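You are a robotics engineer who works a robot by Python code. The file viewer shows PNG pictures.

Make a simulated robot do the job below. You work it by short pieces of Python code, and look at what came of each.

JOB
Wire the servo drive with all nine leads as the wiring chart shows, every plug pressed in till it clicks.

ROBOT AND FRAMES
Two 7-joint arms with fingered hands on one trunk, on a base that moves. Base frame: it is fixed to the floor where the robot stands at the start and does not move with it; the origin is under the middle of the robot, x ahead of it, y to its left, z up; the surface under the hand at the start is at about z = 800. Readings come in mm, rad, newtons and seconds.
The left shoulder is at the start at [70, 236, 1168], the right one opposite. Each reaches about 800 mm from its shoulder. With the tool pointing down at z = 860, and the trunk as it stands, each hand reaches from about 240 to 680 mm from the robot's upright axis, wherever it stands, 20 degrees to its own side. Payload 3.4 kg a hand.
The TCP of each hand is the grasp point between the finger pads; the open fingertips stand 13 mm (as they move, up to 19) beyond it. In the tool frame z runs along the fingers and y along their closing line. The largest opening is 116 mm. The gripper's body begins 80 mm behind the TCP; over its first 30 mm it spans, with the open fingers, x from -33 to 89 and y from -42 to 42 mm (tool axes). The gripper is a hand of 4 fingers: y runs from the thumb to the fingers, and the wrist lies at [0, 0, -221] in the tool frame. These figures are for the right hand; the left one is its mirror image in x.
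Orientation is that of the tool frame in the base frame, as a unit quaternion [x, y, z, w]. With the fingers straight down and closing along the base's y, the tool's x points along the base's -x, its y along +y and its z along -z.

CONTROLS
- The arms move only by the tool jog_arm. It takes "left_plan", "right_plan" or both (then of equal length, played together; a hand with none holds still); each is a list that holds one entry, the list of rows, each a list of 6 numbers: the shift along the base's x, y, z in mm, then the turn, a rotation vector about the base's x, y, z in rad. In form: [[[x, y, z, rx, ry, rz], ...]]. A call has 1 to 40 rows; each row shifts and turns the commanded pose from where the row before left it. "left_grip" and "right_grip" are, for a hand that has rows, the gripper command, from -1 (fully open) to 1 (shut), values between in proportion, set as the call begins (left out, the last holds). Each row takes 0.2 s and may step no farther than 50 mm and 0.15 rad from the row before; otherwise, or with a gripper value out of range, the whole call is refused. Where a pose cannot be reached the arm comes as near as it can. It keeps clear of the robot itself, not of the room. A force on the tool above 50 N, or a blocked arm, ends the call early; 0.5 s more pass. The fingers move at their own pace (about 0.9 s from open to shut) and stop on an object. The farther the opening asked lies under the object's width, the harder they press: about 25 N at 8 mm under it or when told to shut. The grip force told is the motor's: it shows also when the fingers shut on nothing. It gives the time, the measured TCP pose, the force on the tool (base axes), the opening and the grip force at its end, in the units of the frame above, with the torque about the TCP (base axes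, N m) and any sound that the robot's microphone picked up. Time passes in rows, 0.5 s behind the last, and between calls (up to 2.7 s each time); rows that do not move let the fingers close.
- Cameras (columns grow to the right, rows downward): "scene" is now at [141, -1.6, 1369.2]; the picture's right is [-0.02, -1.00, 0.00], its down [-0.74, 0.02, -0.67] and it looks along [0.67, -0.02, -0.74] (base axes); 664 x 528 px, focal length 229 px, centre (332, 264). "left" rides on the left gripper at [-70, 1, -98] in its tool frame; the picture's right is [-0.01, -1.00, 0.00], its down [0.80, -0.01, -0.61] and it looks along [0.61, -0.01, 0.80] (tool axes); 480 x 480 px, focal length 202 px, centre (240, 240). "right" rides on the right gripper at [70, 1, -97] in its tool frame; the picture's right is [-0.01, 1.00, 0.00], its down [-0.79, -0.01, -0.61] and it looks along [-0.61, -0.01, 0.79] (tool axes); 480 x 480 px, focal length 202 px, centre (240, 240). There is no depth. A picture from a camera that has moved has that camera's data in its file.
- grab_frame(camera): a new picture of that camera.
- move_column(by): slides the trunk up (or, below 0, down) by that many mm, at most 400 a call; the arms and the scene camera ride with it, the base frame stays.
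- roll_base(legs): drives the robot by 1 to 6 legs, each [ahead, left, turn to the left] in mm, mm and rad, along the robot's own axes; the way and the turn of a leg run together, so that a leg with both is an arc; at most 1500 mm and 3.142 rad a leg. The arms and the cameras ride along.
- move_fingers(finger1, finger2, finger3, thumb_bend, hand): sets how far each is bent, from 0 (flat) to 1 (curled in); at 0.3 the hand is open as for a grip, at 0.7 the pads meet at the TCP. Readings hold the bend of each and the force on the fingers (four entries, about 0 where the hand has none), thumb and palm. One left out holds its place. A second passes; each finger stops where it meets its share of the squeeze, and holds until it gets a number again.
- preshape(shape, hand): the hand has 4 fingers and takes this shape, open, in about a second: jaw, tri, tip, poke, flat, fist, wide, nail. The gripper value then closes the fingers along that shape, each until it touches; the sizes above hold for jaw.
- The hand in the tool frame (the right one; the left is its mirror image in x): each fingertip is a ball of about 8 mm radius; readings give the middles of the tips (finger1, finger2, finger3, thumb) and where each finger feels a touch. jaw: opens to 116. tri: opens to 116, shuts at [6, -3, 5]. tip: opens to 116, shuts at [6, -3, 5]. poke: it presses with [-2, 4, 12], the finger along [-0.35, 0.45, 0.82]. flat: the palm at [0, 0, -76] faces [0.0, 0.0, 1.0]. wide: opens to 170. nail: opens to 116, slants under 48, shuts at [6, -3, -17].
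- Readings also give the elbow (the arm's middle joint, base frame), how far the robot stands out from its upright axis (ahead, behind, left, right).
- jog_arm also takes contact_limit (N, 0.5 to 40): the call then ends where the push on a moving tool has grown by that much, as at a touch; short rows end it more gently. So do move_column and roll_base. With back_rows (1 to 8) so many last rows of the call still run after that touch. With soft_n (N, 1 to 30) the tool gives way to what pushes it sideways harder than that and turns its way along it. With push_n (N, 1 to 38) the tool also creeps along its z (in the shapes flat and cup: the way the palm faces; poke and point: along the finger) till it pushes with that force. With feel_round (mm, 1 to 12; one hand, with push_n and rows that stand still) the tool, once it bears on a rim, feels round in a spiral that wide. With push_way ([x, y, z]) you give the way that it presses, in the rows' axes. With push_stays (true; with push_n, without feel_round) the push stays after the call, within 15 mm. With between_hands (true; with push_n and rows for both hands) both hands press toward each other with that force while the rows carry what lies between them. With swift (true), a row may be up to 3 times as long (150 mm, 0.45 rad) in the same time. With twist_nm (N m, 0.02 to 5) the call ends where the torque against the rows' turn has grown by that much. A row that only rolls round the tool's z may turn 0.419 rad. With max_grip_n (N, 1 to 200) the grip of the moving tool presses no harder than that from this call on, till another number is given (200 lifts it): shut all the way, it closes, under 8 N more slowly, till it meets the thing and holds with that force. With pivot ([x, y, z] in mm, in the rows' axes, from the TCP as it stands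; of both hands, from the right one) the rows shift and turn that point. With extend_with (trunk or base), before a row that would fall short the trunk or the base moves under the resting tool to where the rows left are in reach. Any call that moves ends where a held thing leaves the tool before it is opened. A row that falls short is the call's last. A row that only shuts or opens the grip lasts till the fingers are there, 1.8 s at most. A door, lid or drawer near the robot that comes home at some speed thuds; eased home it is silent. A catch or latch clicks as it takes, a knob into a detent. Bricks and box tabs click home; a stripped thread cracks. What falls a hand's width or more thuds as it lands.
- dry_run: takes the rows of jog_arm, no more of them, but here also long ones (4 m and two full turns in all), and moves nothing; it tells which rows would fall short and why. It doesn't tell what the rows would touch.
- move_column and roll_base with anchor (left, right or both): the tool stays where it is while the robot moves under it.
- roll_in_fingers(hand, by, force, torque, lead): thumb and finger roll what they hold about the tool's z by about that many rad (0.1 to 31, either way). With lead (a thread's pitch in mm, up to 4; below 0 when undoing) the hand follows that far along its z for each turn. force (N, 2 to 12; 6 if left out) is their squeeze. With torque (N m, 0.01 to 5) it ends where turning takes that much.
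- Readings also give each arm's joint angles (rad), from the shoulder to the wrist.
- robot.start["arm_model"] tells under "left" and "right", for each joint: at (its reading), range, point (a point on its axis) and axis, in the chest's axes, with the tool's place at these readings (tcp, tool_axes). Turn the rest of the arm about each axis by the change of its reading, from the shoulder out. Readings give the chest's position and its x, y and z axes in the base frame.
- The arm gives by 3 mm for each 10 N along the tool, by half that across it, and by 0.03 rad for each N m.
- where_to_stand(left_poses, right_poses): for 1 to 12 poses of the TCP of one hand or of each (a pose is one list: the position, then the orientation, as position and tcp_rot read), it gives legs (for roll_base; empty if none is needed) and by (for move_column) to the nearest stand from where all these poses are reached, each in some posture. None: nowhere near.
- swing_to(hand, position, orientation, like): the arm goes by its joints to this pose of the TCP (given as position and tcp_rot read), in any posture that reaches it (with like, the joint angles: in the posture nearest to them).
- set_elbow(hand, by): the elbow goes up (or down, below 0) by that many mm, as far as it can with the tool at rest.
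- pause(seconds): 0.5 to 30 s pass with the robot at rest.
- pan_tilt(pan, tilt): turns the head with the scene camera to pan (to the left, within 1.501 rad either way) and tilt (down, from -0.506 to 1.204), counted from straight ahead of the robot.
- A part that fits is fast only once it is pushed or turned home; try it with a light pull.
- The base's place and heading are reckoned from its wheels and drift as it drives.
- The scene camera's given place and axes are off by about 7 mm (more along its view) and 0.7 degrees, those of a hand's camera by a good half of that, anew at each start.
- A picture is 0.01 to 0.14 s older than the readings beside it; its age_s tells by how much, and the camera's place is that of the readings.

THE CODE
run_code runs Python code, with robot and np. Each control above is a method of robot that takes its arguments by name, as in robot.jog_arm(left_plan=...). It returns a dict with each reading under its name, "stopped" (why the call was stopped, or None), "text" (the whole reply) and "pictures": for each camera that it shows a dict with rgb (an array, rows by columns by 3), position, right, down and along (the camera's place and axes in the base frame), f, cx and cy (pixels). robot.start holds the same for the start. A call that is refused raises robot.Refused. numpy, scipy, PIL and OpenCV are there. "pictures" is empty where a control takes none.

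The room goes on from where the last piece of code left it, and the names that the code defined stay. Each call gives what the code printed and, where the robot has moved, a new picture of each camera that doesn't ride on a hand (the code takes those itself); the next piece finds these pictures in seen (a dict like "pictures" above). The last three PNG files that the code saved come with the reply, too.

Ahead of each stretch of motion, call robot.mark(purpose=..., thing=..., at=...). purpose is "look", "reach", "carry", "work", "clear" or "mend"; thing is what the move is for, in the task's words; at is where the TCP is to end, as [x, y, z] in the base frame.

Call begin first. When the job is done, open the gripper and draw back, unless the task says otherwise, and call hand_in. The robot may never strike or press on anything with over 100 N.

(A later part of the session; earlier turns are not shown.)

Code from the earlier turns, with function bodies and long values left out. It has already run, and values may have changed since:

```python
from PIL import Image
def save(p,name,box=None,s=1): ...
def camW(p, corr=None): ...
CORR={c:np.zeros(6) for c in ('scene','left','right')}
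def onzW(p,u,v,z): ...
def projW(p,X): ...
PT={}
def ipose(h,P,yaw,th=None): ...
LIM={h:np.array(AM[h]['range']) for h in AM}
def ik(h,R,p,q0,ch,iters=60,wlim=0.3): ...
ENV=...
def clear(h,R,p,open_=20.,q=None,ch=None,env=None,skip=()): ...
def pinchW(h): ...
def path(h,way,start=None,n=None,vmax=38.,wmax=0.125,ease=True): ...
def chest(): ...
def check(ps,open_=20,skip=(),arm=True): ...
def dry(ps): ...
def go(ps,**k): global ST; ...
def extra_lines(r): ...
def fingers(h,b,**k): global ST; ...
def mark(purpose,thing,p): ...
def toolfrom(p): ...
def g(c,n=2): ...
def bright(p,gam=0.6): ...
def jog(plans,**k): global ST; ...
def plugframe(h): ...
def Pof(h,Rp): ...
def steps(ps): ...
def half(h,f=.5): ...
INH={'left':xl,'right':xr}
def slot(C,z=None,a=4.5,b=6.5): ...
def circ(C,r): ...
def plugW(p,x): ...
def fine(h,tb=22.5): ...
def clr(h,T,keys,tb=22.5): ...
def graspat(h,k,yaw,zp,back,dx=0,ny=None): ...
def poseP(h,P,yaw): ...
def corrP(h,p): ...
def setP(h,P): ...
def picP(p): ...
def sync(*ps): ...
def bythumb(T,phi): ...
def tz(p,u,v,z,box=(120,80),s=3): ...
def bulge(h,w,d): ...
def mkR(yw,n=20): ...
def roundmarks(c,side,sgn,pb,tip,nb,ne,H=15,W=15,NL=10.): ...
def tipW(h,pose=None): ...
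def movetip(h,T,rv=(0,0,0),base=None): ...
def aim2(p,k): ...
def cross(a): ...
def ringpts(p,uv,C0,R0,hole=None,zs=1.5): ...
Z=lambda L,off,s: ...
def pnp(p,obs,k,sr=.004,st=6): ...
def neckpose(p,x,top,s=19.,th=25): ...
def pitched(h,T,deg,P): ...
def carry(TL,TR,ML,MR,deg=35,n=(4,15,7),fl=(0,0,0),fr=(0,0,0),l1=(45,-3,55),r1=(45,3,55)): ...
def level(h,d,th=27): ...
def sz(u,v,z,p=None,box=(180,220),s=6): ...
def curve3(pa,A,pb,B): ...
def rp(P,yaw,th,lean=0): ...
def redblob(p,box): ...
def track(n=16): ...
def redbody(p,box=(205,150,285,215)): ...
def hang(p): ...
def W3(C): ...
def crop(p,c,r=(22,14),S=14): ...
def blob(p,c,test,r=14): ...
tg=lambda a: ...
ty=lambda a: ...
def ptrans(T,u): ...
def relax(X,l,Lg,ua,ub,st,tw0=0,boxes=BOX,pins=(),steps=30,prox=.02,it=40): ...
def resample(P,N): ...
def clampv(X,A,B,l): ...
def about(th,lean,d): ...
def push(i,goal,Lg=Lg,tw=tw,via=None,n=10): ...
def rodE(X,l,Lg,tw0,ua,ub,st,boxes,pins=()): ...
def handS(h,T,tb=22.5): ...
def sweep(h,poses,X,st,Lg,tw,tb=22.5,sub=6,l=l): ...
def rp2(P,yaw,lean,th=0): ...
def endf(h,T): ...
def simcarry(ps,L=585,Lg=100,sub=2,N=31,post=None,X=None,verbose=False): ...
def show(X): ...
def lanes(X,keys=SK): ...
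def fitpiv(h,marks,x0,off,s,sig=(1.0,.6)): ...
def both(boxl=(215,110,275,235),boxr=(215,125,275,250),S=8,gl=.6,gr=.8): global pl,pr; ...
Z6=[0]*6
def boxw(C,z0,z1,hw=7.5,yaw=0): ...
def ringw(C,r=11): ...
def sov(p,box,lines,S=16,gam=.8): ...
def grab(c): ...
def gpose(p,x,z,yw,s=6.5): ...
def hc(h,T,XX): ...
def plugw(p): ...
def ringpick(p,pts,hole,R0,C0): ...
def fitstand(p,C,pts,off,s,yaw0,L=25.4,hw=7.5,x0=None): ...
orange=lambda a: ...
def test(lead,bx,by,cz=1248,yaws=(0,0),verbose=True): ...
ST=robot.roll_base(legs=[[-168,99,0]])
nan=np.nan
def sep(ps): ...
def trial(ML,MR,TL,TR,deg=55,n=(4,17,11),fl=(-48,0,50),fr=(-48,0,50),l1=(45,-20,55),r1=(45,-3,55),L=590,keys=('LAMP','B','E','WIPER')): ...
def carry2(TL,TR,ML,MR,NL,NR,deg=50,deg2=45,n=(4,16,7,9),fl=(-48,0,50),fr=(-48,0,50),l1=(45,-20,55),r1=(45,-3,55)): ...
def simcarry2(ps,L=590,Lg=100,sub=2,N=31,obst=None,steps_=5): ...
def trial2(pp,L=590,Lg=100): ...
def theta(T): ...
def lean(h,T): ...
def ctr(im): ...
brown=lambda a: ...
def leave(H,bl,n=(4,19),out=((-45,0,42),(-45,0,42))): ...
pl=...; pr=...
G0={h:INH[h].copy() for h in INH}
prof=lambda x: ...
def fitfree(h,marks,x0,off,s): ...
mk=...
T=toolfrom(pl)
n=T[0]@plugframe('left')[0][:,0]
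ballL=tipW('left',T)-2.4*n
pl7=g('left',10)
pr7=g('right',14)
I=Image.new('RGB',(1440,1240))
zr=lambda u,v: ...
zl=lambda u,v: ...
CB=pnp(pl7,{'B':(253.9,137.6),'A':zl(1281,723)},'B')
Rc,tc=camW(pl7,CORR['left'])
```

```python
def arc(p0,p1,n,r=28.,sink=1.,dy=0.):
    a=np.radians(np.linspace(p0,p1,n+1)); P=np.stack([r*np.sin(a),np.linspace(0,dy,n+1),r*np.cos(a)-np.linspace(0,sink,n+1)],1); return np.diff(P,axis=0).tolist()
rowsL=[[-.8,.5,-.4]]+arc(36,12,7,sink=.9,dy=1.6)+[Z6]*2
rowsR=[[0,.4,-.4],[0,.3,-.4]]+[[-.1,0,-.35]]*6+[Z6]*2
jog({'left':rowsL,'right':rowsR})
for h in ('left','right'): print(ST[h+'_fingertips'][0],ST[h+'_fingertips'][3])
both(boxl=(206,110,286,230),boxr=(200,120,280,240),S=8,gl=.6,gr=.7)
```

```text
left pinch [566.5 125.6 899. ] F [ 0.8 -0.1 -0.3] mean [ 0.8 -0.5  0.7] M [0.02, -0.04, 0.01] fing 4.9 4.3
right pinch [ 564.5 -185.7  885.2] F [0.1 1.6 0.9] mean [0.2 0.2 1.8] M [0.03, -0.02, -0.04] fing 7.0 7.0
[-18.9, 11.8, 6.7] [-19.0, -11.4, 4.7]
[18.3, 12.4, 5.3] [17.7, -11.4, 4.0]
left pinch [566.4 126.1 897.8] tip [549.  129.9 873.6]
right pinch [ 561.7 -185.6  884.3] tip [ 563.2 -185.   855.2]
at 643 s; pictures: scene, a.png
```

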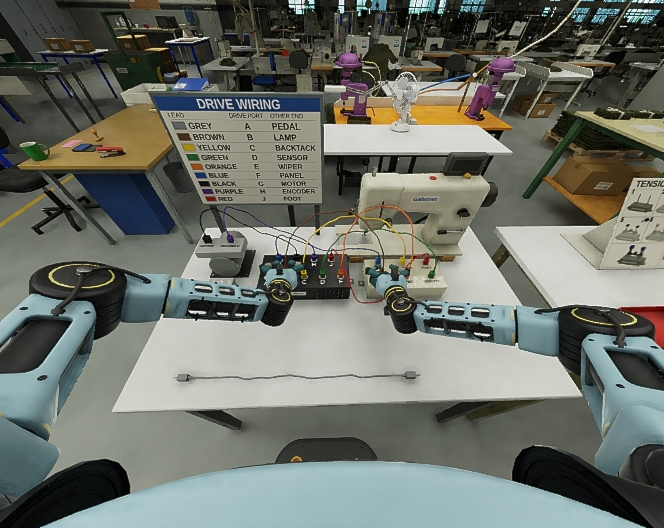

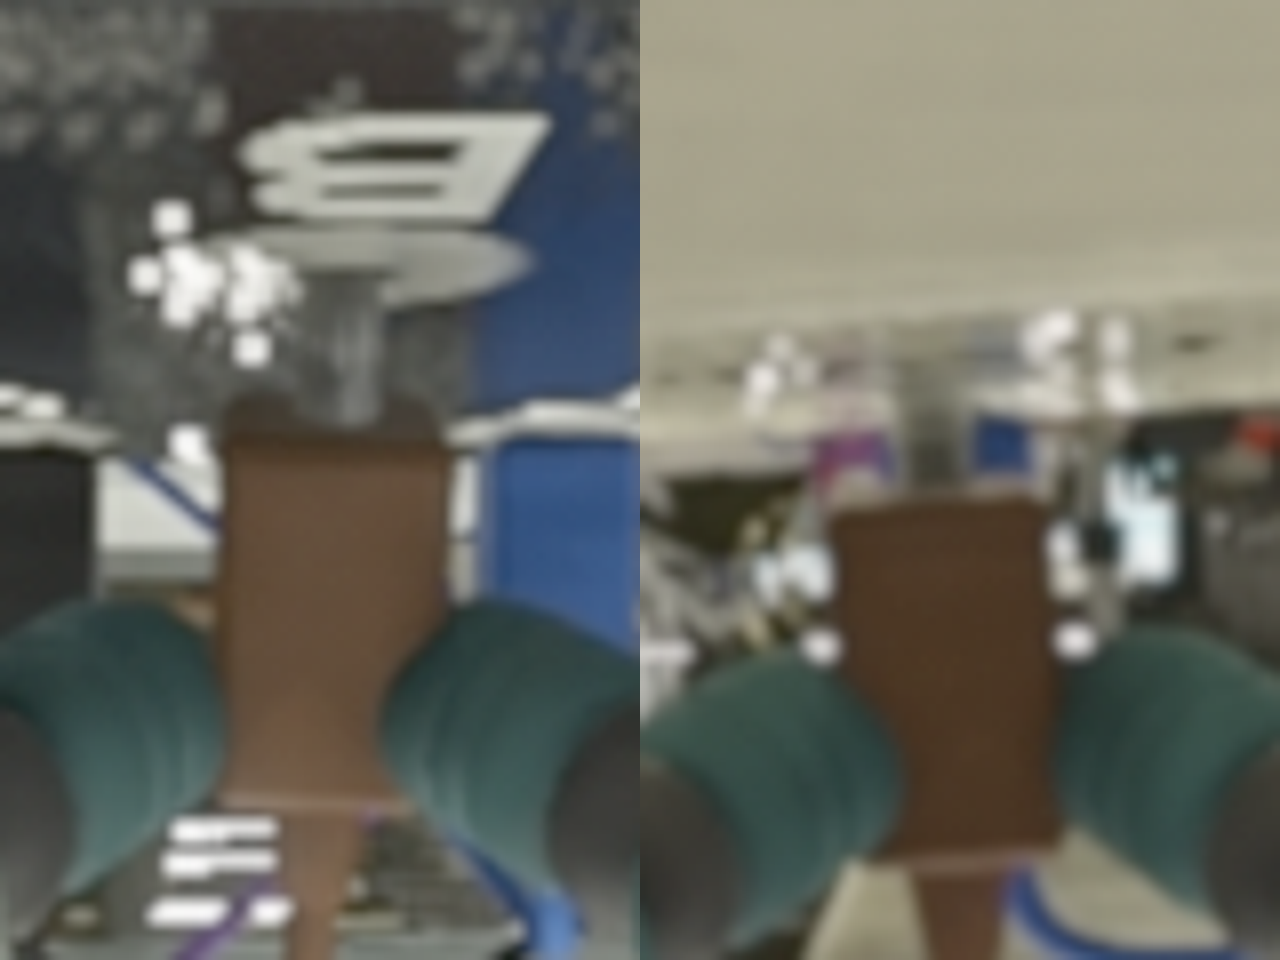

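```python
rowsL=arc(9,-6.5,5,sink=1.2,dy=-.2)+[[0,0,-.55]]*4+[Z6]*2
rowsR=[[-.2,0,-.25]]*5+[[0,0,-.25]]*4+[Z6]*2
jog({'left':rowsL,'right':rowsR})
for h in ('left','right'): print(ST[h+'_fingertips'][0],ST[h+'_fingertips'][3])
both(boxl=(206,110,286,230),boxr=(200,120,280,240),S=8,gl=.6,gr=.7)
```

```text
left pinch [557.9 125.  895.8] F [-0.3 -0.5  3.4] mean [ 0.2 -0.   2.7] M [-0.01, -0.04, 0.01] fing 5.1 5.0
right pinch [ 560.4 -184.5  883.6] F [-0.  -1.   3.3] mean [ 0.3 -0.1  2.7] M [-0.01, 0.01, 0.04] fing 6.7 7.1
[-18.9, 11.8, 6.7] [-19.0, -11.4, 4.7]
[18.3, 12.4, 5.3] [17.7, -11.4, 4.0]
left pinch [558.9 124.6 895.5] tip [541.4 128.4 871.4]
right pinch [ 561.7 -186.5  883.7] tip [ 563.2 -186.   854.7]
at 648 s; pictures: scene, a.png
```

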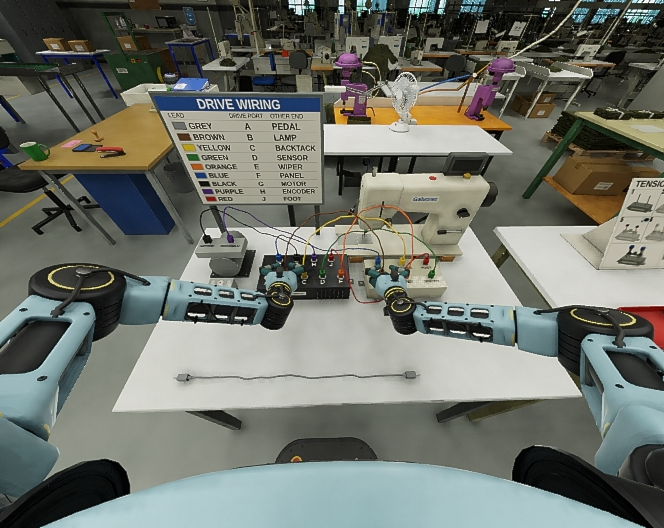

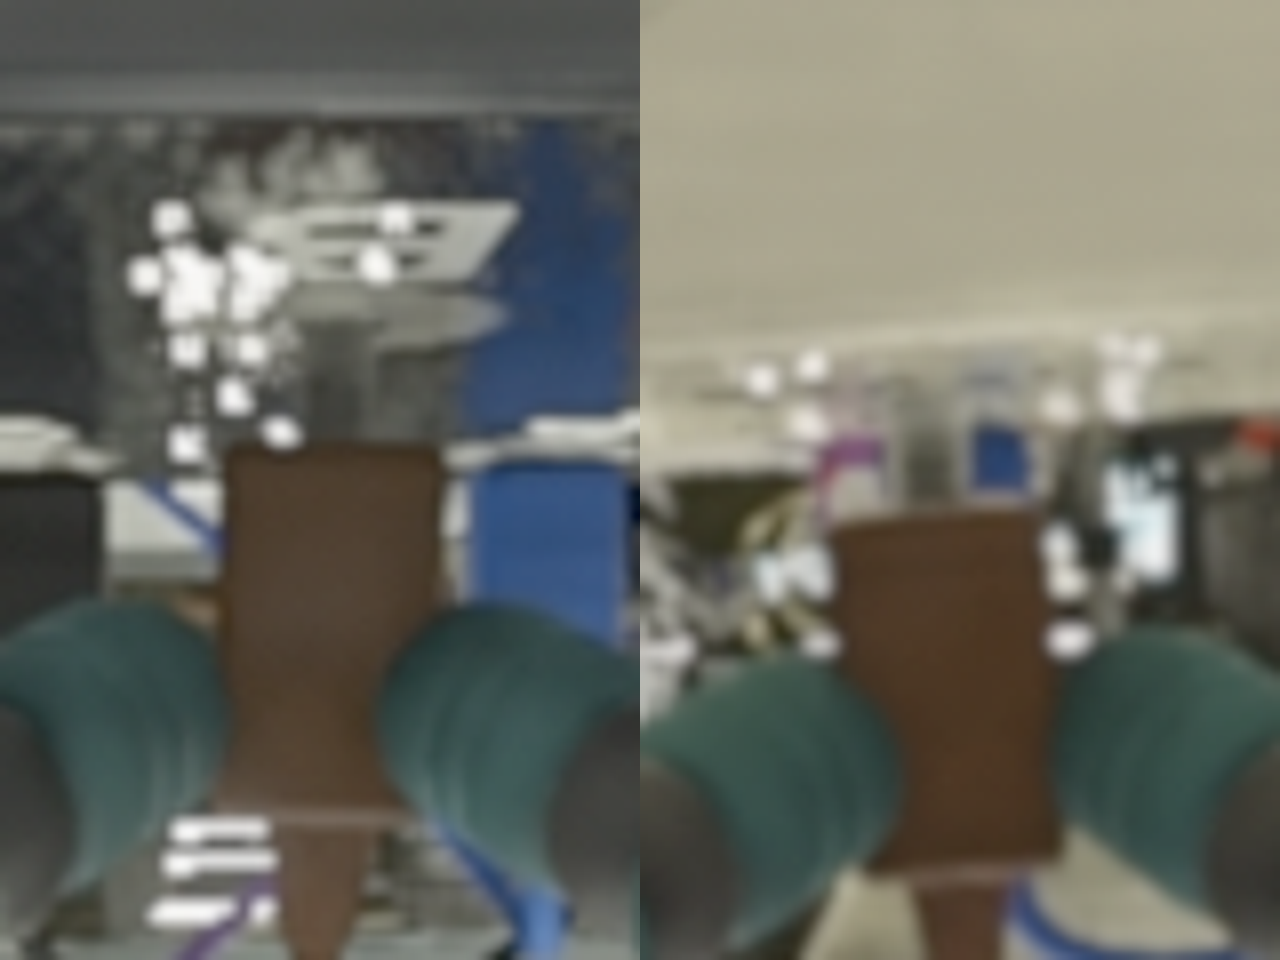

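```python
jog({'left':[[0,0,-.5]]*4+[Z6]*3,'right':[[0,0,-.5]]*4+[Z6]*3})
for h in ('left','right'): print(ST[h+'_fingertips'][0],ST[h+'_fingertips'][3])
both(boxl=(206,110,286,230),boxr=(200,120,280,240),S=8,gl=.6,gr=.7)
```

```text
left pinch [556.1 125.8 893.2] F [-1.2  0.3  3.9] mean [-0.8 -0.3  4.6] M [0.01, -0.04, -0.01] fing 5.3 5.5
right pinch [ 561.7 -183.3  882.8] F [-0.5  0.1  4.8] mean [ 0.1 -0.7  4.1] M [-0.01, -0.03, 0.01] fing 6.9 7.3
[-18.9, 11.8, 6.7] [-19.0, -11.4, 4.7]
[18.3, 12.4, 5.3] [17.7, -11.4, 4.0]
left pinch [558.6 125.1 895.2] tip [541.2 128.9 871. ]
right pinch [ 560.5 -185.9  884.1] tip [ 562.1 -185.4  855. ]
at 649 s; pictures: scene, a.png
```

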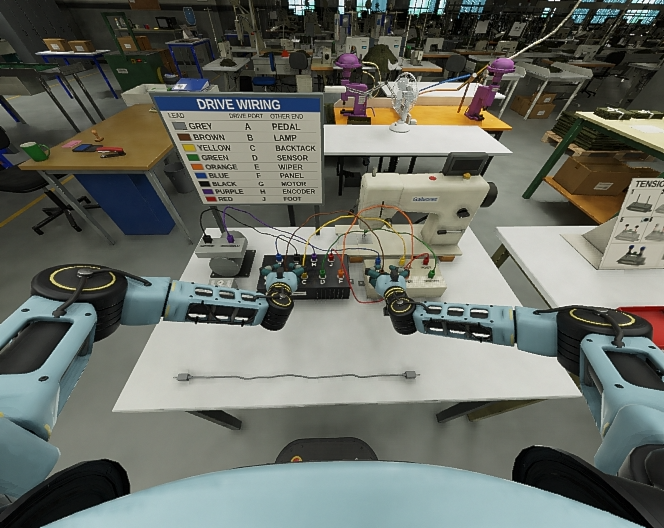

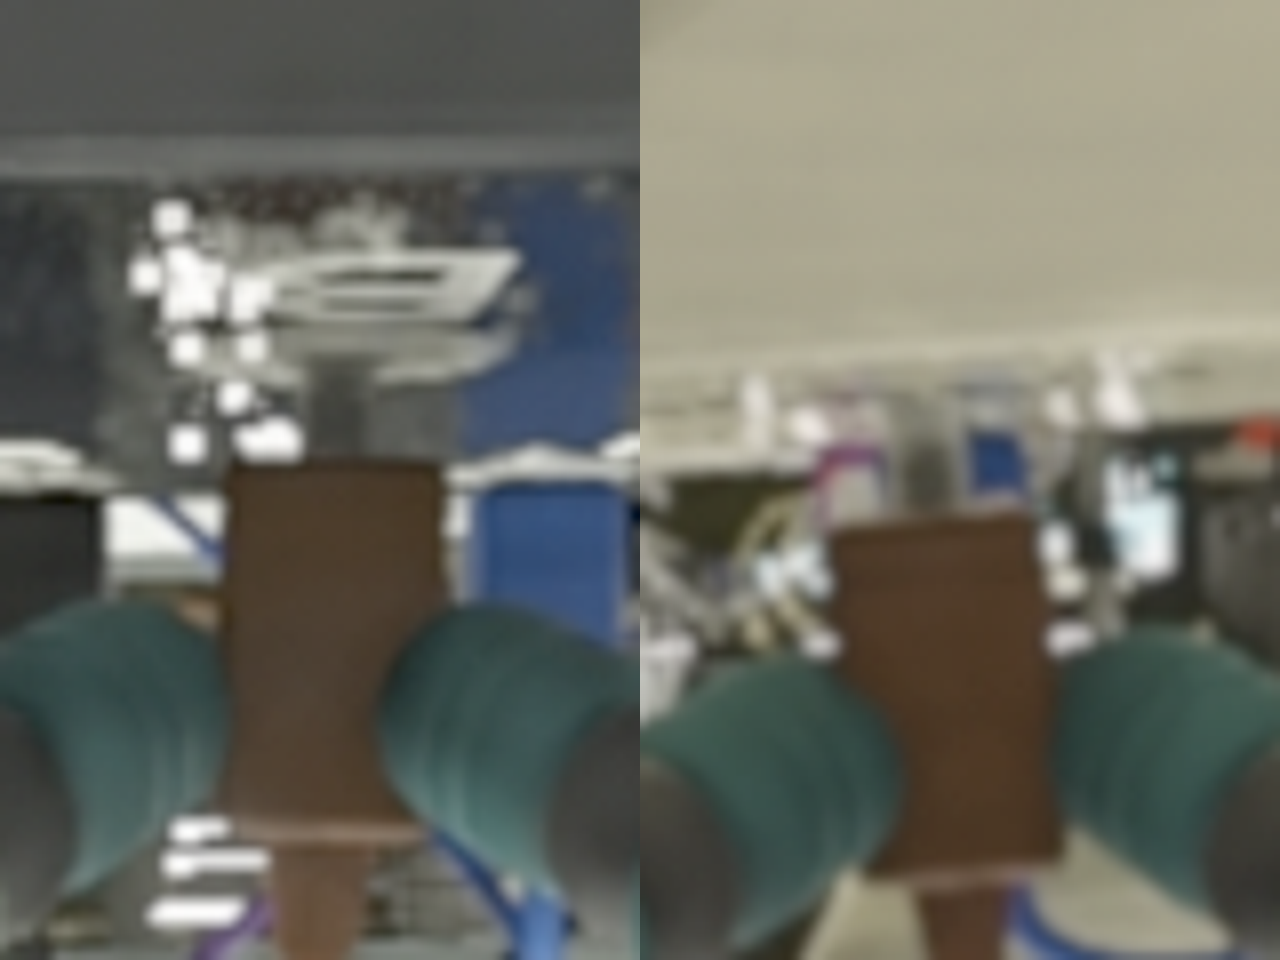

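```python
jog({'left':[[.2,0,-.35]]*3+[Z6]*2,'right':[[0,-.15,-.65]]*3+[Z6]*2})
pl=g('left',1); pl=g('left',2); pr=g('right',2); sync(pl,pr)
I=Image.new('RGB',(1280,1500)); I.paste(sov(pl,(206,130,286,230),[],S=6,gam=.6),(0,0)); I.paste(sov(pr,(200,140,280,240),[],S=6,gam=.7),(640,0))
PL0=pinchW('left').copy(); PR0=pinchW('right').copy(); print(PL0,PR0)
mark('reach','shoulders of the brown plugs',[563,126,912])
fingers('left',0.61); fingers('right',0.61)
TL=level('left',[5.3,1.0,911.5-PL0[2]],25); TR=level('right',[4.2,-1.5,902-PR0[2]],25)
go({'left':path('left',[TL],n=4),'right':path('right',[TR],n=4)})
pl=g('left',1); pl=g('left',5); pr=g('right',5); print(picP(pl),picP(pr))
I=Image.new('RGB',(1280,1080)); I.paste(sov(pl,(204,98,284,233),[],S=8,gam=.6),(0,0)); I.paste(sov(pr,(200,110,280,245),[],S=8,gam=.7),(640,0)); I.save('a.png')
```

```text
left pinch [558.3 125.2 892.7] F [-0.   0.7  4.9] mean [-0.4 -0.1  5.2] M [0.02, 0.02, -0.03] fing 5.6 5.4
right pinch [ 562.  -185.3  881.6] F [-0.1 -0.1  5.6] mean [ 0.  -0.1  5.4] M [0.0, 0.03, 0.0] fing 7.2 7.3
[557.9 125.1 893.1] [ 560.6 -185.9  881.8]
left bend [0.61, 0.66, 0.66, 0.61] forces [0.0, 0.0, 0.0, 0.0, 0.0, 0.0] tips [-19.2, 21.1, 4.6] [-18.7, -21.9, 5.1] open 27.9 grip 0.1
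right bend [0.61, 0.66, 0.66, 0.6] forces [0.0, 0.0, 0.0, 0.0, 0.1, 0.0] tips [19.5, 21.1, 5.1] [19.2, -21.4, 3.8] open 28.2 grip 0.0
left pinch [564.  125.5 910.2] err [ 1.3 -1.6  0.1] [-0.1  0.   0. ] F [ 0.3 -0.7 -0.4] q [1.37, 0.54, -2.06, 1.73, -0.01, -1.2, 0.44]
right pinch [ 565.6 -187.   898. ] err [-0.4  0.1 -0.4] [ 0.  -0.   0.2] F [0.8 0.5 0.7] q [1.13, 0.82, -1.79, 1.78, -0.21, -0.98, 0.27]
[565.5 126.1 909.4] [ 564.4 -189.1  898.9]
at 654 s; pictures: scene, a.png
```

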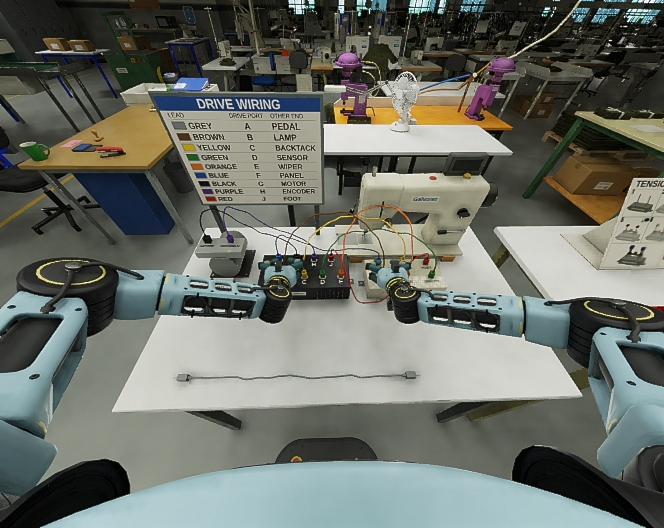

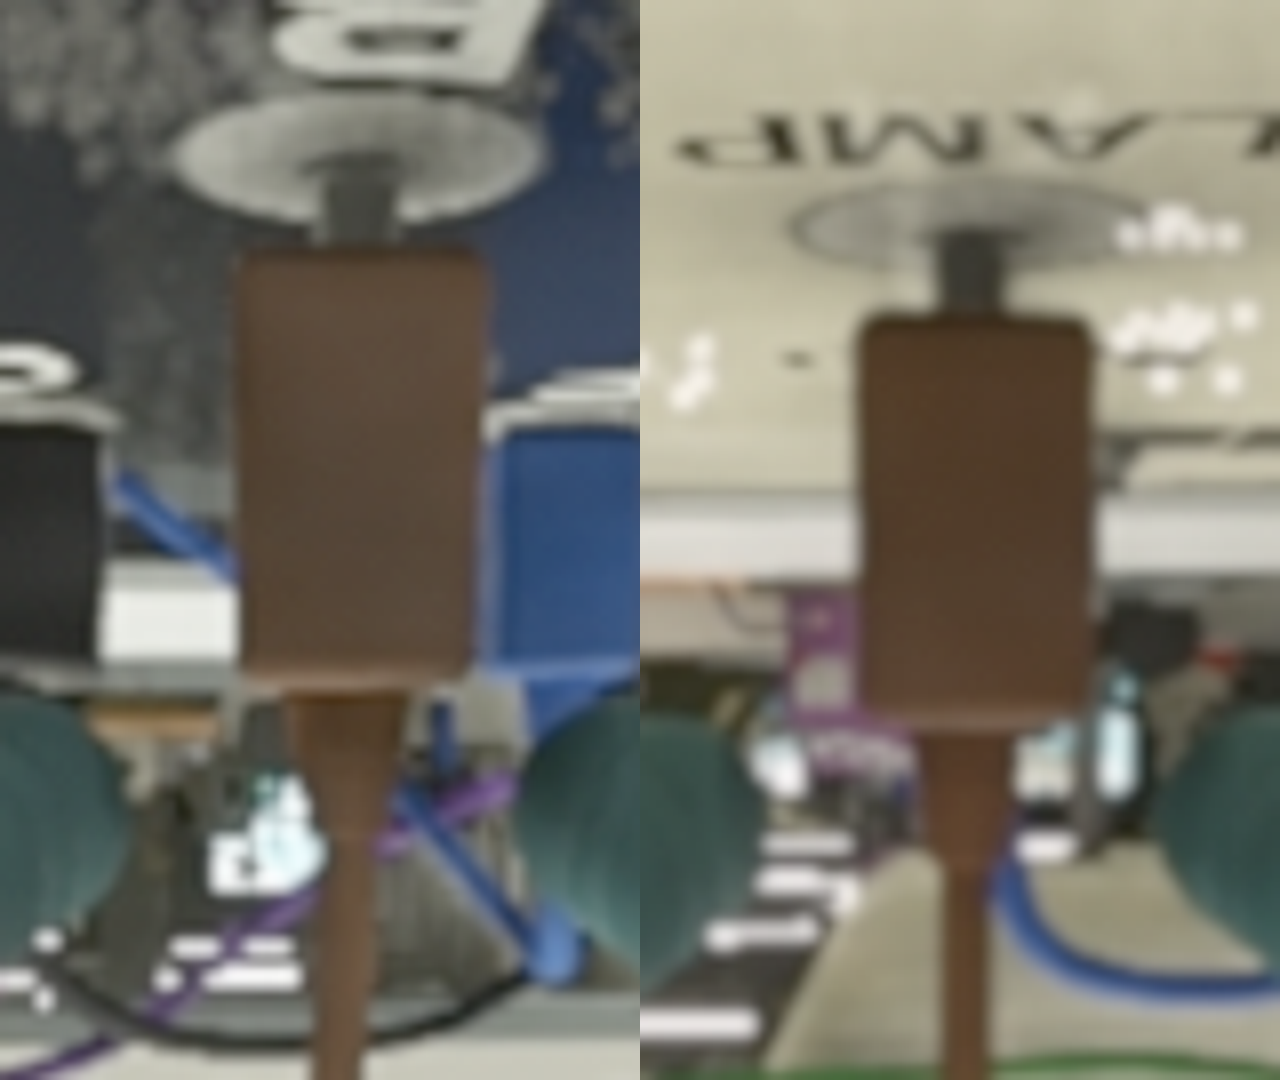

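```python
sync(pl,pr)
jog({'left':[[-.8,1.4,.5]],'right':[[0,.4,1.6]]})
fingers('right',0.69); fingers('left',0.69)
pl=g('left',1); pl=g('left',4); pr=g('right',4); print(picP(pl),picP(pr))
I=Image.new('RGB',(1280,1080)); I.paste(sov(pl,(204,98,284,233),[],S=8,gam=.6),(0,0)); I.paste(sov(pr,(200,110,280,245),[],S=8,gam=.7),(640,0)); I.save('a.png')
```

```text
left pinch [563.  128.  909.4] F [-0.2 -0.1  0.1] mean [0. 0. 0.] M [0.03, -0.02, 0.01] fing 0.0 0.0
right pinch [ 566.1 -186.3  900.4] F [-1.2  0.2  0.6] mean [0. 0. 0.] M [0.0, -0.01, 0.0] fing 0.1 0.1
right bend [0.69, 0.66, 0.66, 0.69] forces [1.9, 0.0, 0.0, 0.0, 1.8, 0.0] tips [19.1, 9.4, 4.4] [19.4, -10.9, 4.9] open 4.4 grip 1.8
left bend [0.69, 0.66, 0.66, 0.69] forces [2.8, 0.0, 0.1, 0.0, 2.4, 0.0] tips [-19.0, 9.1, 4.8] [-18.1, -9.8, 4.6] open 4.1 grip 2.3
[563.7 127.8 910.9] [ 566.1 -187.4  901.2]
at 657 s; pictures: scene, a.png
```

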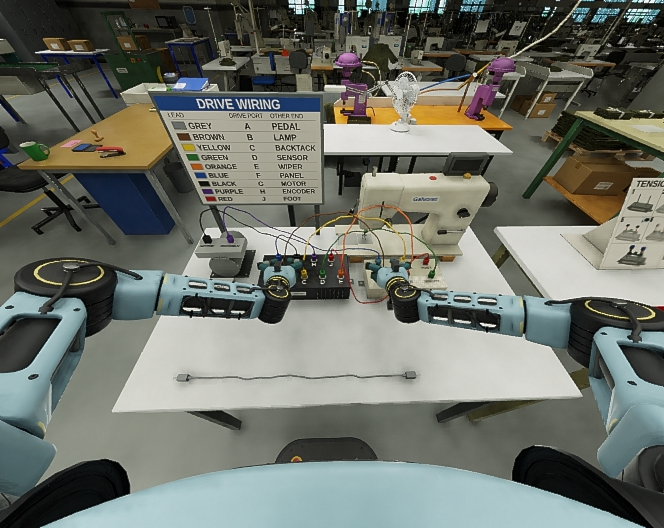

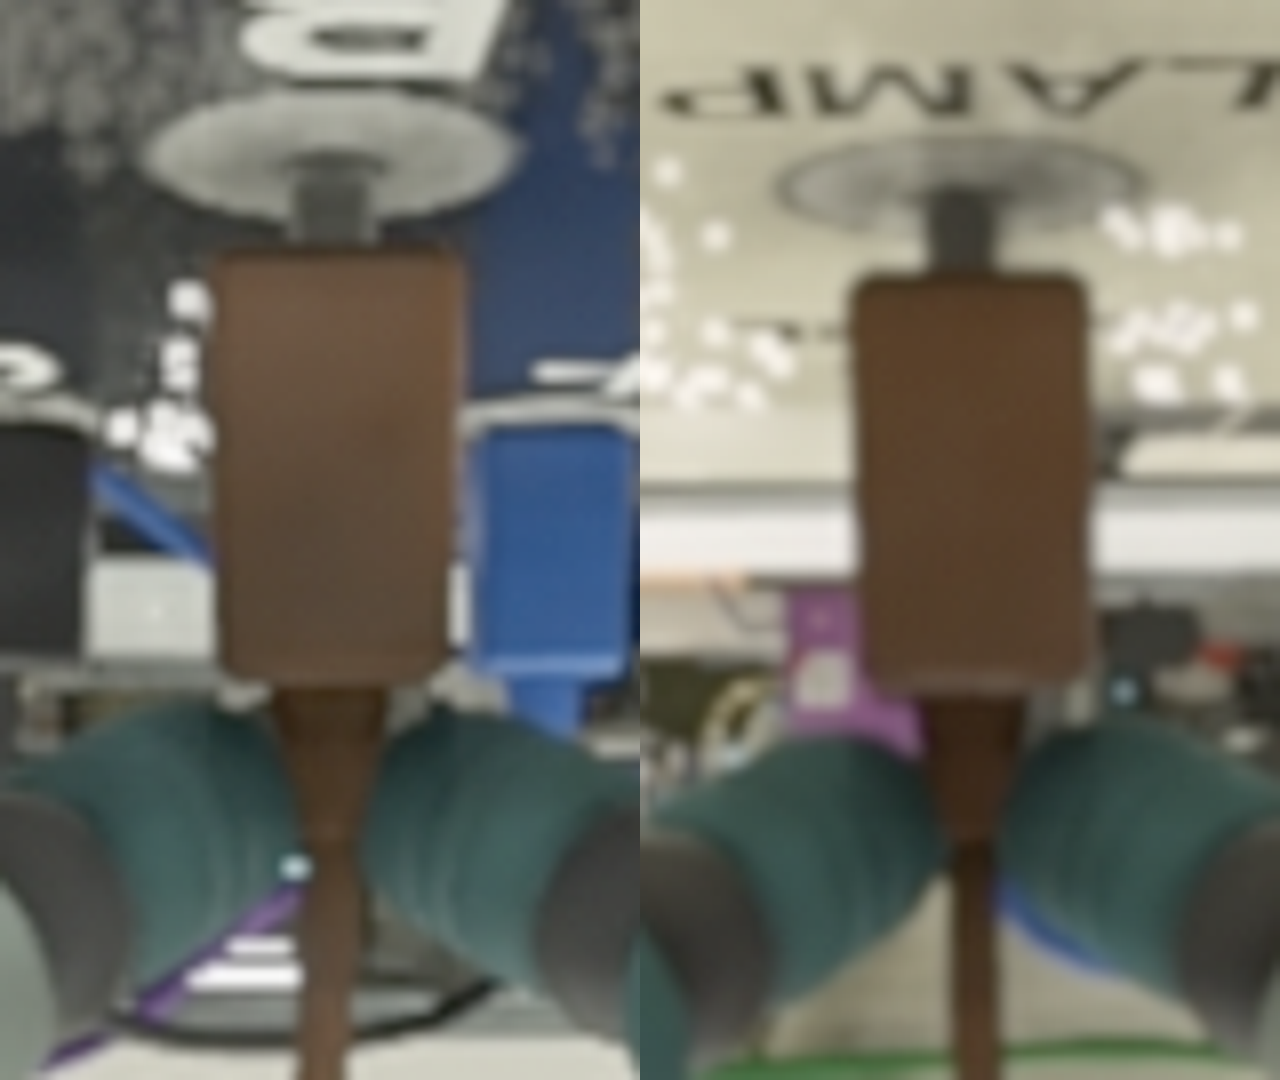

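```python
mark('work','brown plug into LAMP',[565.5,-187.4,890])
jog({'right':[[0,0,-3],[-.3,0,-3],[-.3,0,-2]]+[[0,0,-2]]*5},contact_limit=22); print(ST['stopped'])
mark('work','brown plug into B',[563,128,900])
jog({'left':[[0,0,-3],[-.4,0,-2.5],[-.4,0,-2]]+[[0,0,-2]]*5},contact_limit=22); print(ST['stopped'])
pl=g('left',1); pl=g('left',4); pr=g('right',4); print(picP(pl),picP(pr))
I=Image.new('RGB',(1280,1080)); I.paste(sov(pl,(204,98,284,233),[],S=8,gam=.6),(0,0)); I.paste(sov(pr,(200,110,280,245),[],S=8,gam=.7),(640,0)); I.save('a.png')
```

```text
right pinch [ 563.2 -187.3  887.7] F [-5.4 -2.1 11. ] mean [0. 0. 0.] M [-0.05, 0.13, -0.02] fing 2.4 10.5
  > heard: snap
None
left pinch [563.  129.3 900. ] F [ 1.1  0.1 14.7] mean [0. 0. 0.] M [-0.02, 0.03, 0.01] fing 8.7 5.2
  > heard: snap
None
[561.8 128.1 899.4] [ 567.1 -186.7  891.7]
at 662 s; pictures: scene, a.png
```

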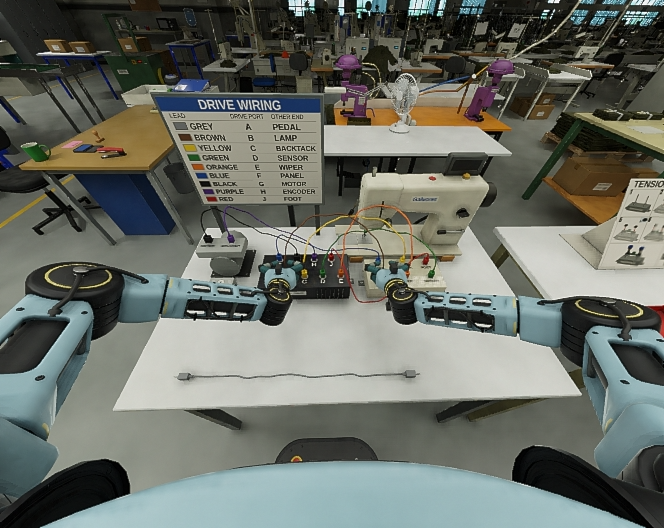

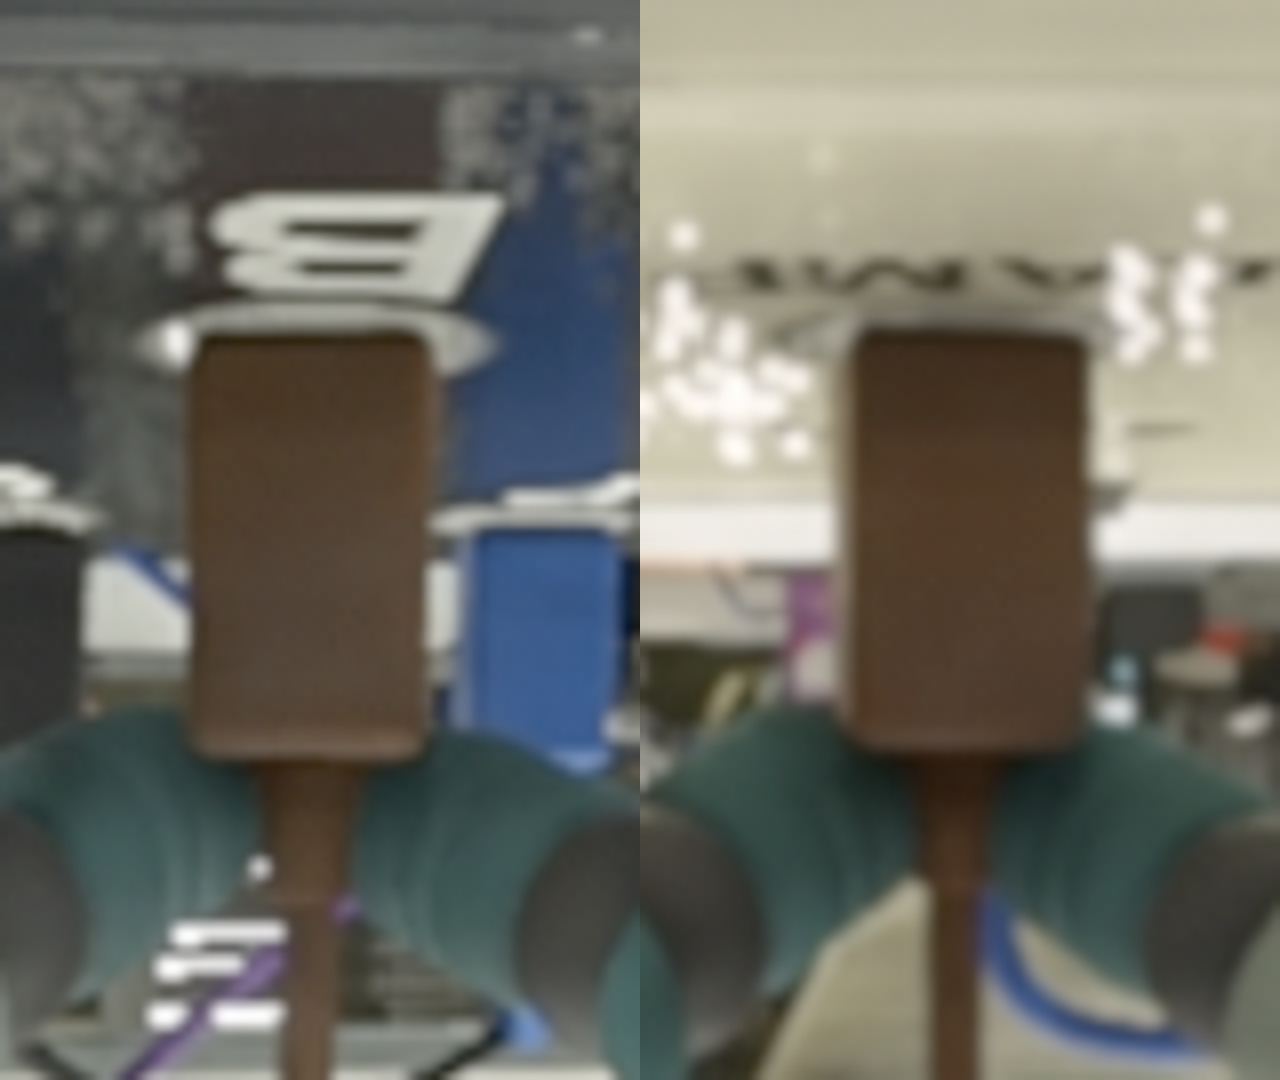

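```python
mark('clear','brown lead',pinchW('left')); fingers('right',0.6); fingers('left',0.6)
ENV['pB']=([553.5,121.8,869],[569.5,137.8,896]); ENV['nB']=([557.5,126,896],[570,134,960]); ENV['pLAMP']=([556,-194.3,859],[572,-178.3,896])
pl=g('left',1); pl=g('left',1); pr=g('right',1); sync(pl,pr); ps=g('scene',8)
grey=lambda a:(a.mean(-1)<170)
for k in ('greyL','greyR'):
    uv=blob(ps,projW(ps,PT[k]),grey,r=11); print(k,PT[k],onzW(ps,*uv,809)); PT[k]=onzW(ps,*uv,809)
def mg(h,T,ch,q0):
    q,e,el=ik(h,*T,q0,ch,80,.5); return q,e,np.min(np.minimum(q-LIM[h][:,0],LIM[h][:,1]-q)),el
QI={h:np.array(ST[h+'_joint angles']) for h in ('left','right')}; QG={'left':np.array([1.3,.9,-2.1,2.,.9,-1.3,-1.9]),'right':np.array([1.3,.8,-2.1,2.,.9,-1.4,-1.7])}
for bx,by in ((-30,150),(-30,200),(-30,250),(-30,300),(0,200),(0,250)):
    ch=np.array([bx,by,1248.]); o=[]
    for h,k,yw,P,yg in (('left','PEDAL',-8,PT['greyL']-[0,6,-3],90),('right','A',0,PT['greyR']+[0,6,3],-90)):
        q,e,m,el=mg(h,ipose(h,PT[k]+[0,0,30],yw,np.radians(19)),ch,QI[h]); o.append('%s ins e%.0f m%.2f q2 %.2f'%(h[0],e,m,q[1]))
        q,e,m,el=mg(h,poseP(h,P,yg),ch,QG[h]); o.append('pick e%.0f m%.2f q2 %.2f'%(e,m,q[1]))
    print(bx,by,' | '.join(o))
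for yw in (-10,-5,0,5,10):
    T=ipose('right',PT['A']+[-3,0,26],yw,np.radians(19)); T2=ipose('right',PT['A']+[0,0,29],yw,np.radians(25)); print(yw,clr('right',T,['pB','nB','pF'],14),clr('right',T2,['pB','nB'],23))
for yw in (-20,-10,0):
    TLp=ipose('left',PT['PEDAL']+[-3,0,30],yw,np.radians(19)); TRp=ipose('right',PT['A']+[-3,0,30],0,np.radians(19)); a,ra=handS('left',TLp); b,rb=handS('right',TRp)
    print(yw,clr('left',TLp,['ped','motor','motbox','table'],23),'hands',(np.linalg.norm(a[:,None]-b[None],axis=2)-ra[:,None]-rb[None]).min().round(),clear('left',*TLp))
save(ps,'a.png',box=(150,180,350,320),s=6.5)
```

```text
right bend [0.6, 0.66, 0.66, 0.6] forces [0.1, 0.0, 0.0, 0.1, 0.0, 0.0] tips [19.2, 23.2, 5.5] [18.9, -22.7, 5.6] open 30.3 grip 0.0
left bend [0.6, 0.66, 0.66, 0.59] forces [0.0, 0.0, 0.0, 0.0, 0.0, 0.0] tips [-19.1, 23.5, 5.1] [-19.0, -23.1, 3.8] open 30.6 grip 0.2
greyL [275.6 377.2 807.3] [273.4 370.7 809. ]
greyR [ 269.2 -227.1  807.4] [ 263.7 -222.5  809. ]
-30 150 l ins e0 m0.79 q2 0.90 | pick e0 m0.43 q2 0.61 | r ins e0 m0.50 q2 0.09 | pick e0 m0.38 q2 1.19
-30 200 l ins e0 m0.81 q2 0.77 | pick e0 m0.40 q2 0.43 | r ins e0 m0.67 q2 0.27 | pick e0 m0.41 q2 1.33
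-30 250 l ins e0 m0.86 q2 0.63 | pick e0 m0.41 q2 0.24 | r ins e0 m0.84 q2 0.43 | pick e0 m0.47 q2 1.44
-30 300 l ins e0 m0.88 q2 0.48 | pick e0 m0.39 q2 0.07 | r ins e0 m0.83 q2 0.59 | pick e0 m0.55 q2 1.52
0 200 l ins e0 m0.70 q2 0.82 | pick e0 m0.39 q2 0.43 | r ins e0 m0.70 q2 0.30 | pick e0 m0.33 q2 1.39
0 250 l ins e0 m0.75 q2 0.68 | pick e0 m0.40 q2 0.24 | r ins e0 m0.78 q2 0.47 | pick e0 m0.39 q2 1.51
-10 [(27.2, 'pB', 'fing'), (25.3, 'nB', 'spare'), (65.8, 'pF', 'tip')] [(19.4, 'pB', 'tip'), (18.7, 'nB', 'spare')]
-5 [(24.6, 'pB', 'fing'), (21.4, 'nB', 'spare'), (64.5, 'pF', 'tip')] [(17.2, 'pB', 'fing'), (14.6, 'nB', 'spare')]
0 [(21.7, 'pB', 'fing'), (17.4, 'nB', 'spare'), (63.3, 'pF', 'tip')] [(15.1, 'pB', 'fing'), (10.4, 'nB', 'spare')]
5 [(18.7, 'pB', 'fing'), (13.0, 'nB', 'spare'), (62.1, 'pF', 'tip')] [(12.8, 'pB', 'fing'), (5.8, 'nB', 'spare')]
10 [(15.4, 'pB', 'fing'), (8.7, 'nB', 'spare'), (60.9, 'pF', 'tip')] [(10.6, 'pB', 'fing'), (1.2, 'nB', 'spare')]
-20 [(21.4, 'ped', 'tip'), (30.1, 'motor', 'tip'), (47.6, 'motbox', 'tip'), (70.4, 'table', 'tip')] hands 41.0 (21.5, 'ped', 'tip')
-10 [(21.4, 'ped', 'tip'), (33.9, 'motor', 'tip'), (51.3, 'motbox', 'tip'), (70.4, 'table', 'tip')] hands 30.0 (21.5, 'ped', 'tip')
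0 [(21.4, 'ped', 'tip'), (37.9, 'motor', 'tip'), (55.1, 'motbox', 'tip'), (70.4, 'table', 'tip')] hands 22.0 (21.5, 'ped', 'tip')
at 665 s; pictures: scene, a.png
```

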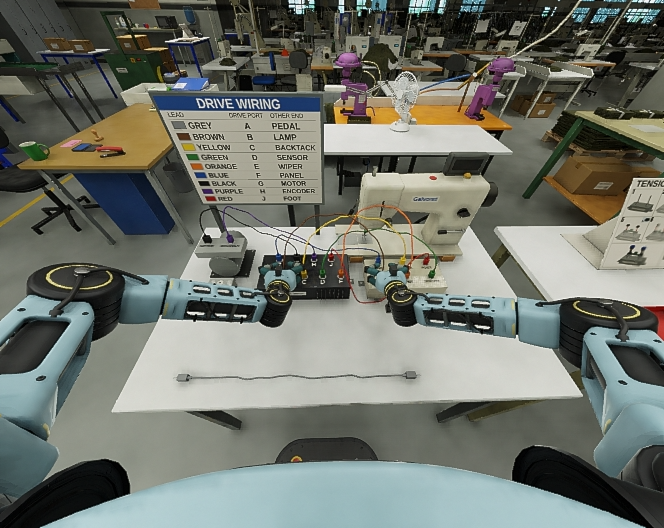

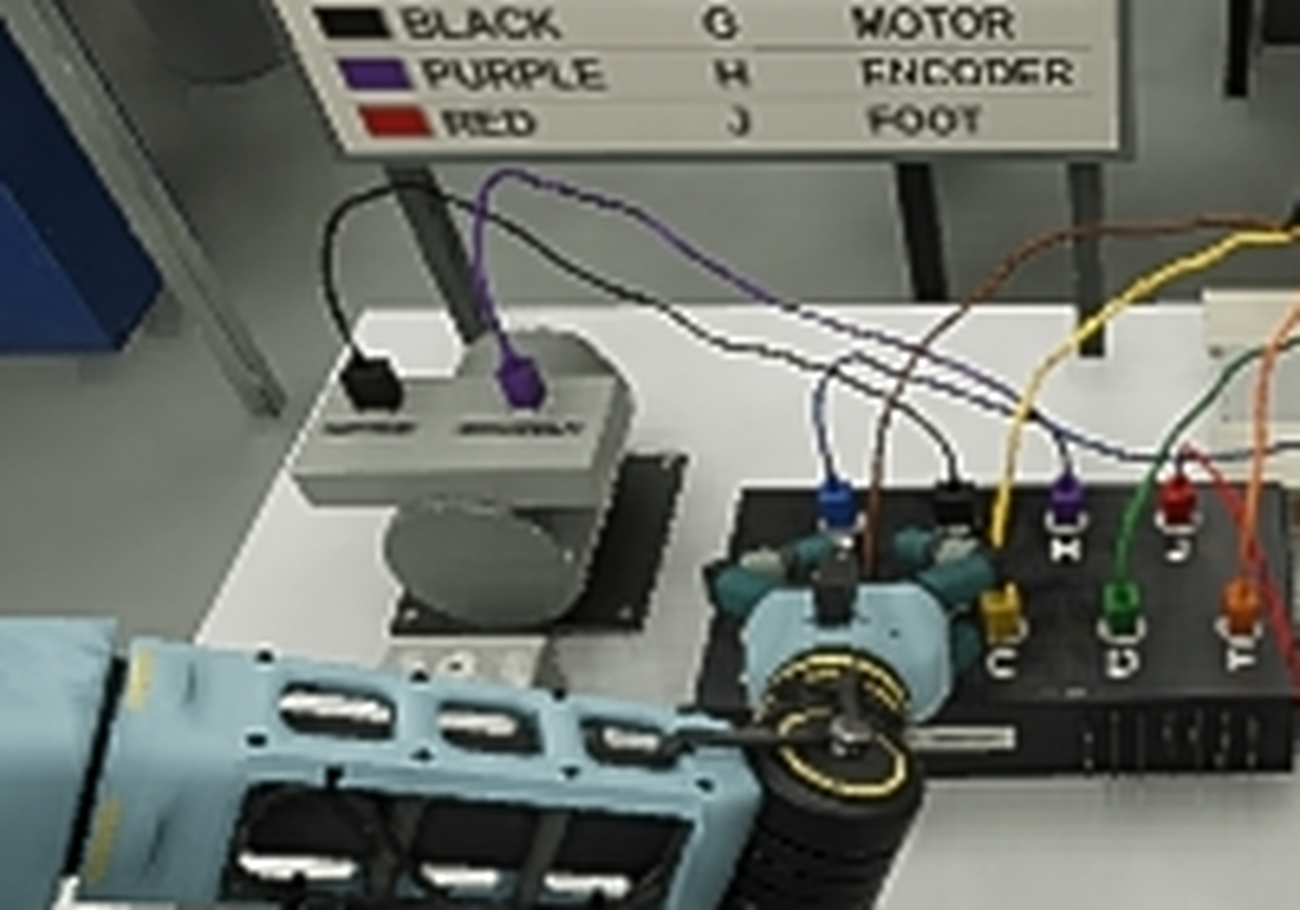

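```python
save(ps,'a.png',box=(100,390,520,480),s=3.4)
for uv,z in (((241,426),20),((228,429),20),((440,420),20),((326,438),250),((326,438),150),((277,462),250)): print(uv,z,onzW(ps,*uv,z))
print(ST['stands out'],ST['robot x, y, heading'],chest())
BY=190.
HR=poseP('right',[268.5,-225+8,851],-90); HL=poseP('left',[274.5,372-5,851],90)
HL0=poseP('left',[274.5,372-5-BY,858],90)
pp=leave({'left':HL0,'right':HR},((25,0,0),(20,0,12)),out=((-45,0,42),(-45,0,46)))
check(pp,open_=30); steps(pp); r=dry(pp)
print([Pof('right',T).round().tolist() for T in pp['right'][::3]])
```

```text
(241, 426) 20 [256.3 441.7  20. ]
(228, 429) 20 [245.  504.9  20. ]
(440, 420) 20 [ 261.5 -600.5   20. ]
(326, 438) 250 [181.    2.5 250. ]
(326, 438) 150 [188.3   2.8 150. ]
(277, 462) 250 [108.3 199.1 250. ]
[615.0, 263.0, 426.0, 480.0] [221.7, 146.8, -0.167] [ -30.5   -1.6 1247.3]
left 25 rows; clearance (5.7, 'pB', 'tip', 0) margin 0.38 err 0.0 [1.34, 0.5, -2.02, 2.05, 1.16, -1.62, -1.47]
right 25 rows; clearance (6.4, 'pLAMP', 'tip', 0) margin 0.34 err 0.0 [1.27, 0.65, -1.99, 2.12, 1.05, -1.65, -1.53]
left 25 max step 19.2 turn 0.112
right 25 max step 19.4 turn 0.110
every row is in reach
left fingertips at the last pose, as now bent (base frame): [[528.0, 274.0, 857.0], [522.0, 231.0, 861.0], [563.0, 223.0, 861.0], [573.0, 266.0, 858.0]]
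right fingertips at the last pose, as now bent (base frame): [[454.0, -113.0, 851.0], [463.0, -70.0, 855.0], [505.0, -78.0, 855.0], [499.0, -121.0, 851.0]]
[[563.0, -187.0, 884.0], [532.0, -187.0, 915.0], [502.0, -190.0, 924.0], [470.0, -195.0, 917.0], [434.0, -200.0, 907.0], [394.0, -204.0, 895.0], [350.0, -209.0, 880.0], [302.0, -214.0, 863.0], [268.0, -217.0, 851.0]]
at 665 s; pictures: scene, a.png
```

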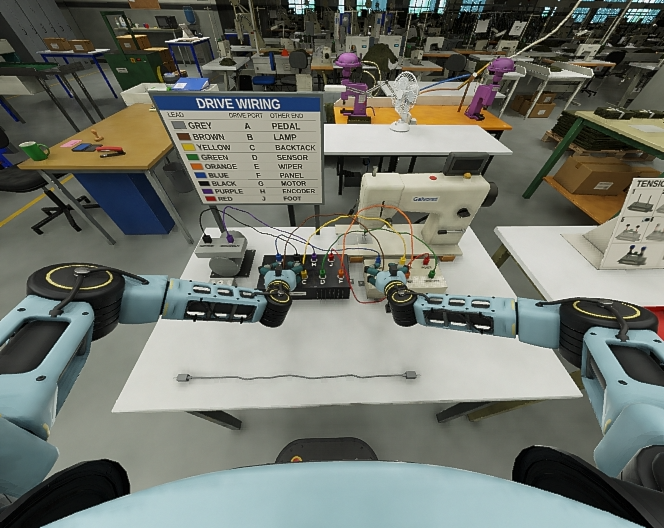

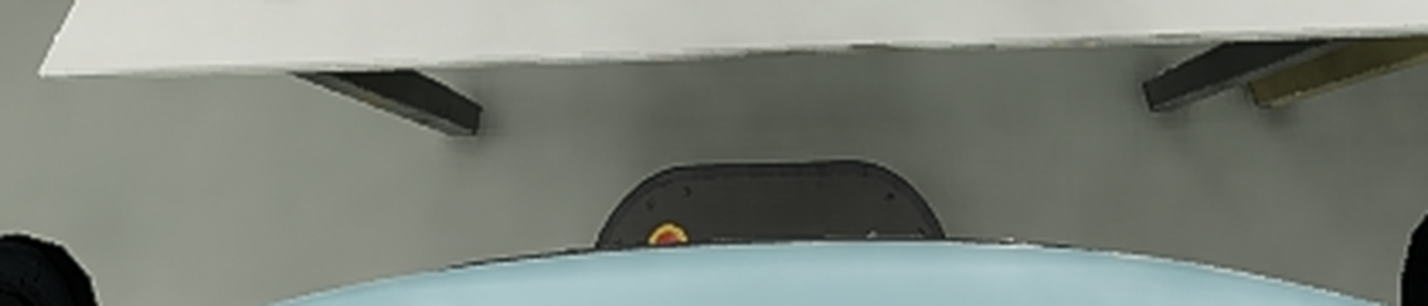

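```python
mark('reach','grey lead',Pof('right',HR)); go(pp)
ps1=g('scene',6); pr1=g('right',3)
mark('reach','grey lead',Pof('left',HL))
ST=robot.roll_base(legs=[[0,BY,0]],anchor='right'); print(ST['stopped'],ST['robot x, y, heading'],chest(),pinchW('left'),pinchW('right')); extra_lines(ST)
STAND=4
pl=g('left',1); pl=g('left',5); pr=g('right',5); ps=g('scene',8)
im=Image.new('RGB',(1440,960)); im.paste(Image.fromarray(bright(pl,1.2)['rgb']).crop((180,90,300,250)).resize((720,960),Image.BICUBIC),(0,0)); im.paste(Image.fromarray(pr['rgb']).crop((180,90,300,250)).resize((720,960),Image.BICUBIC),(720,0)); im.save('a.png')
print(picP(pl),picP(pr)); save(ps,'b.png',box=(240,180,520,330),s=5); save(ps1,'c.png',box=(180,180,460,330),s=5)
```

```text
left pinch [274.2 176.6 857.1] err [-0.4 -0.4 -0.9] [ 0.1  0.1 -0. ] F [ 0.2  0.4 -0.9] q [1.59, 0.35, -2.25, 2.05, 1.33, -1.4, -1.38]
right pinch [ 267.3 -216.4  850. ] err [-1.2  0.6 -1. ] [-0.2 -0.  -0.1] F [0.1 0.7 0.1] q [1.52, 0.53, -2.24, 2.13, 1.18, -1.46, -1.42]
None [249.7, 346.0, -0.17] [ -31.5  197.5 1248.1] [272.5 374.2 857.5] [ 266.7 -208.6  849.3]
[272.6 374.4 858.3] [ 266.9 -208.5  849.4]
at 676 s; pictures: scene, a.png, b.png, c.png
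```

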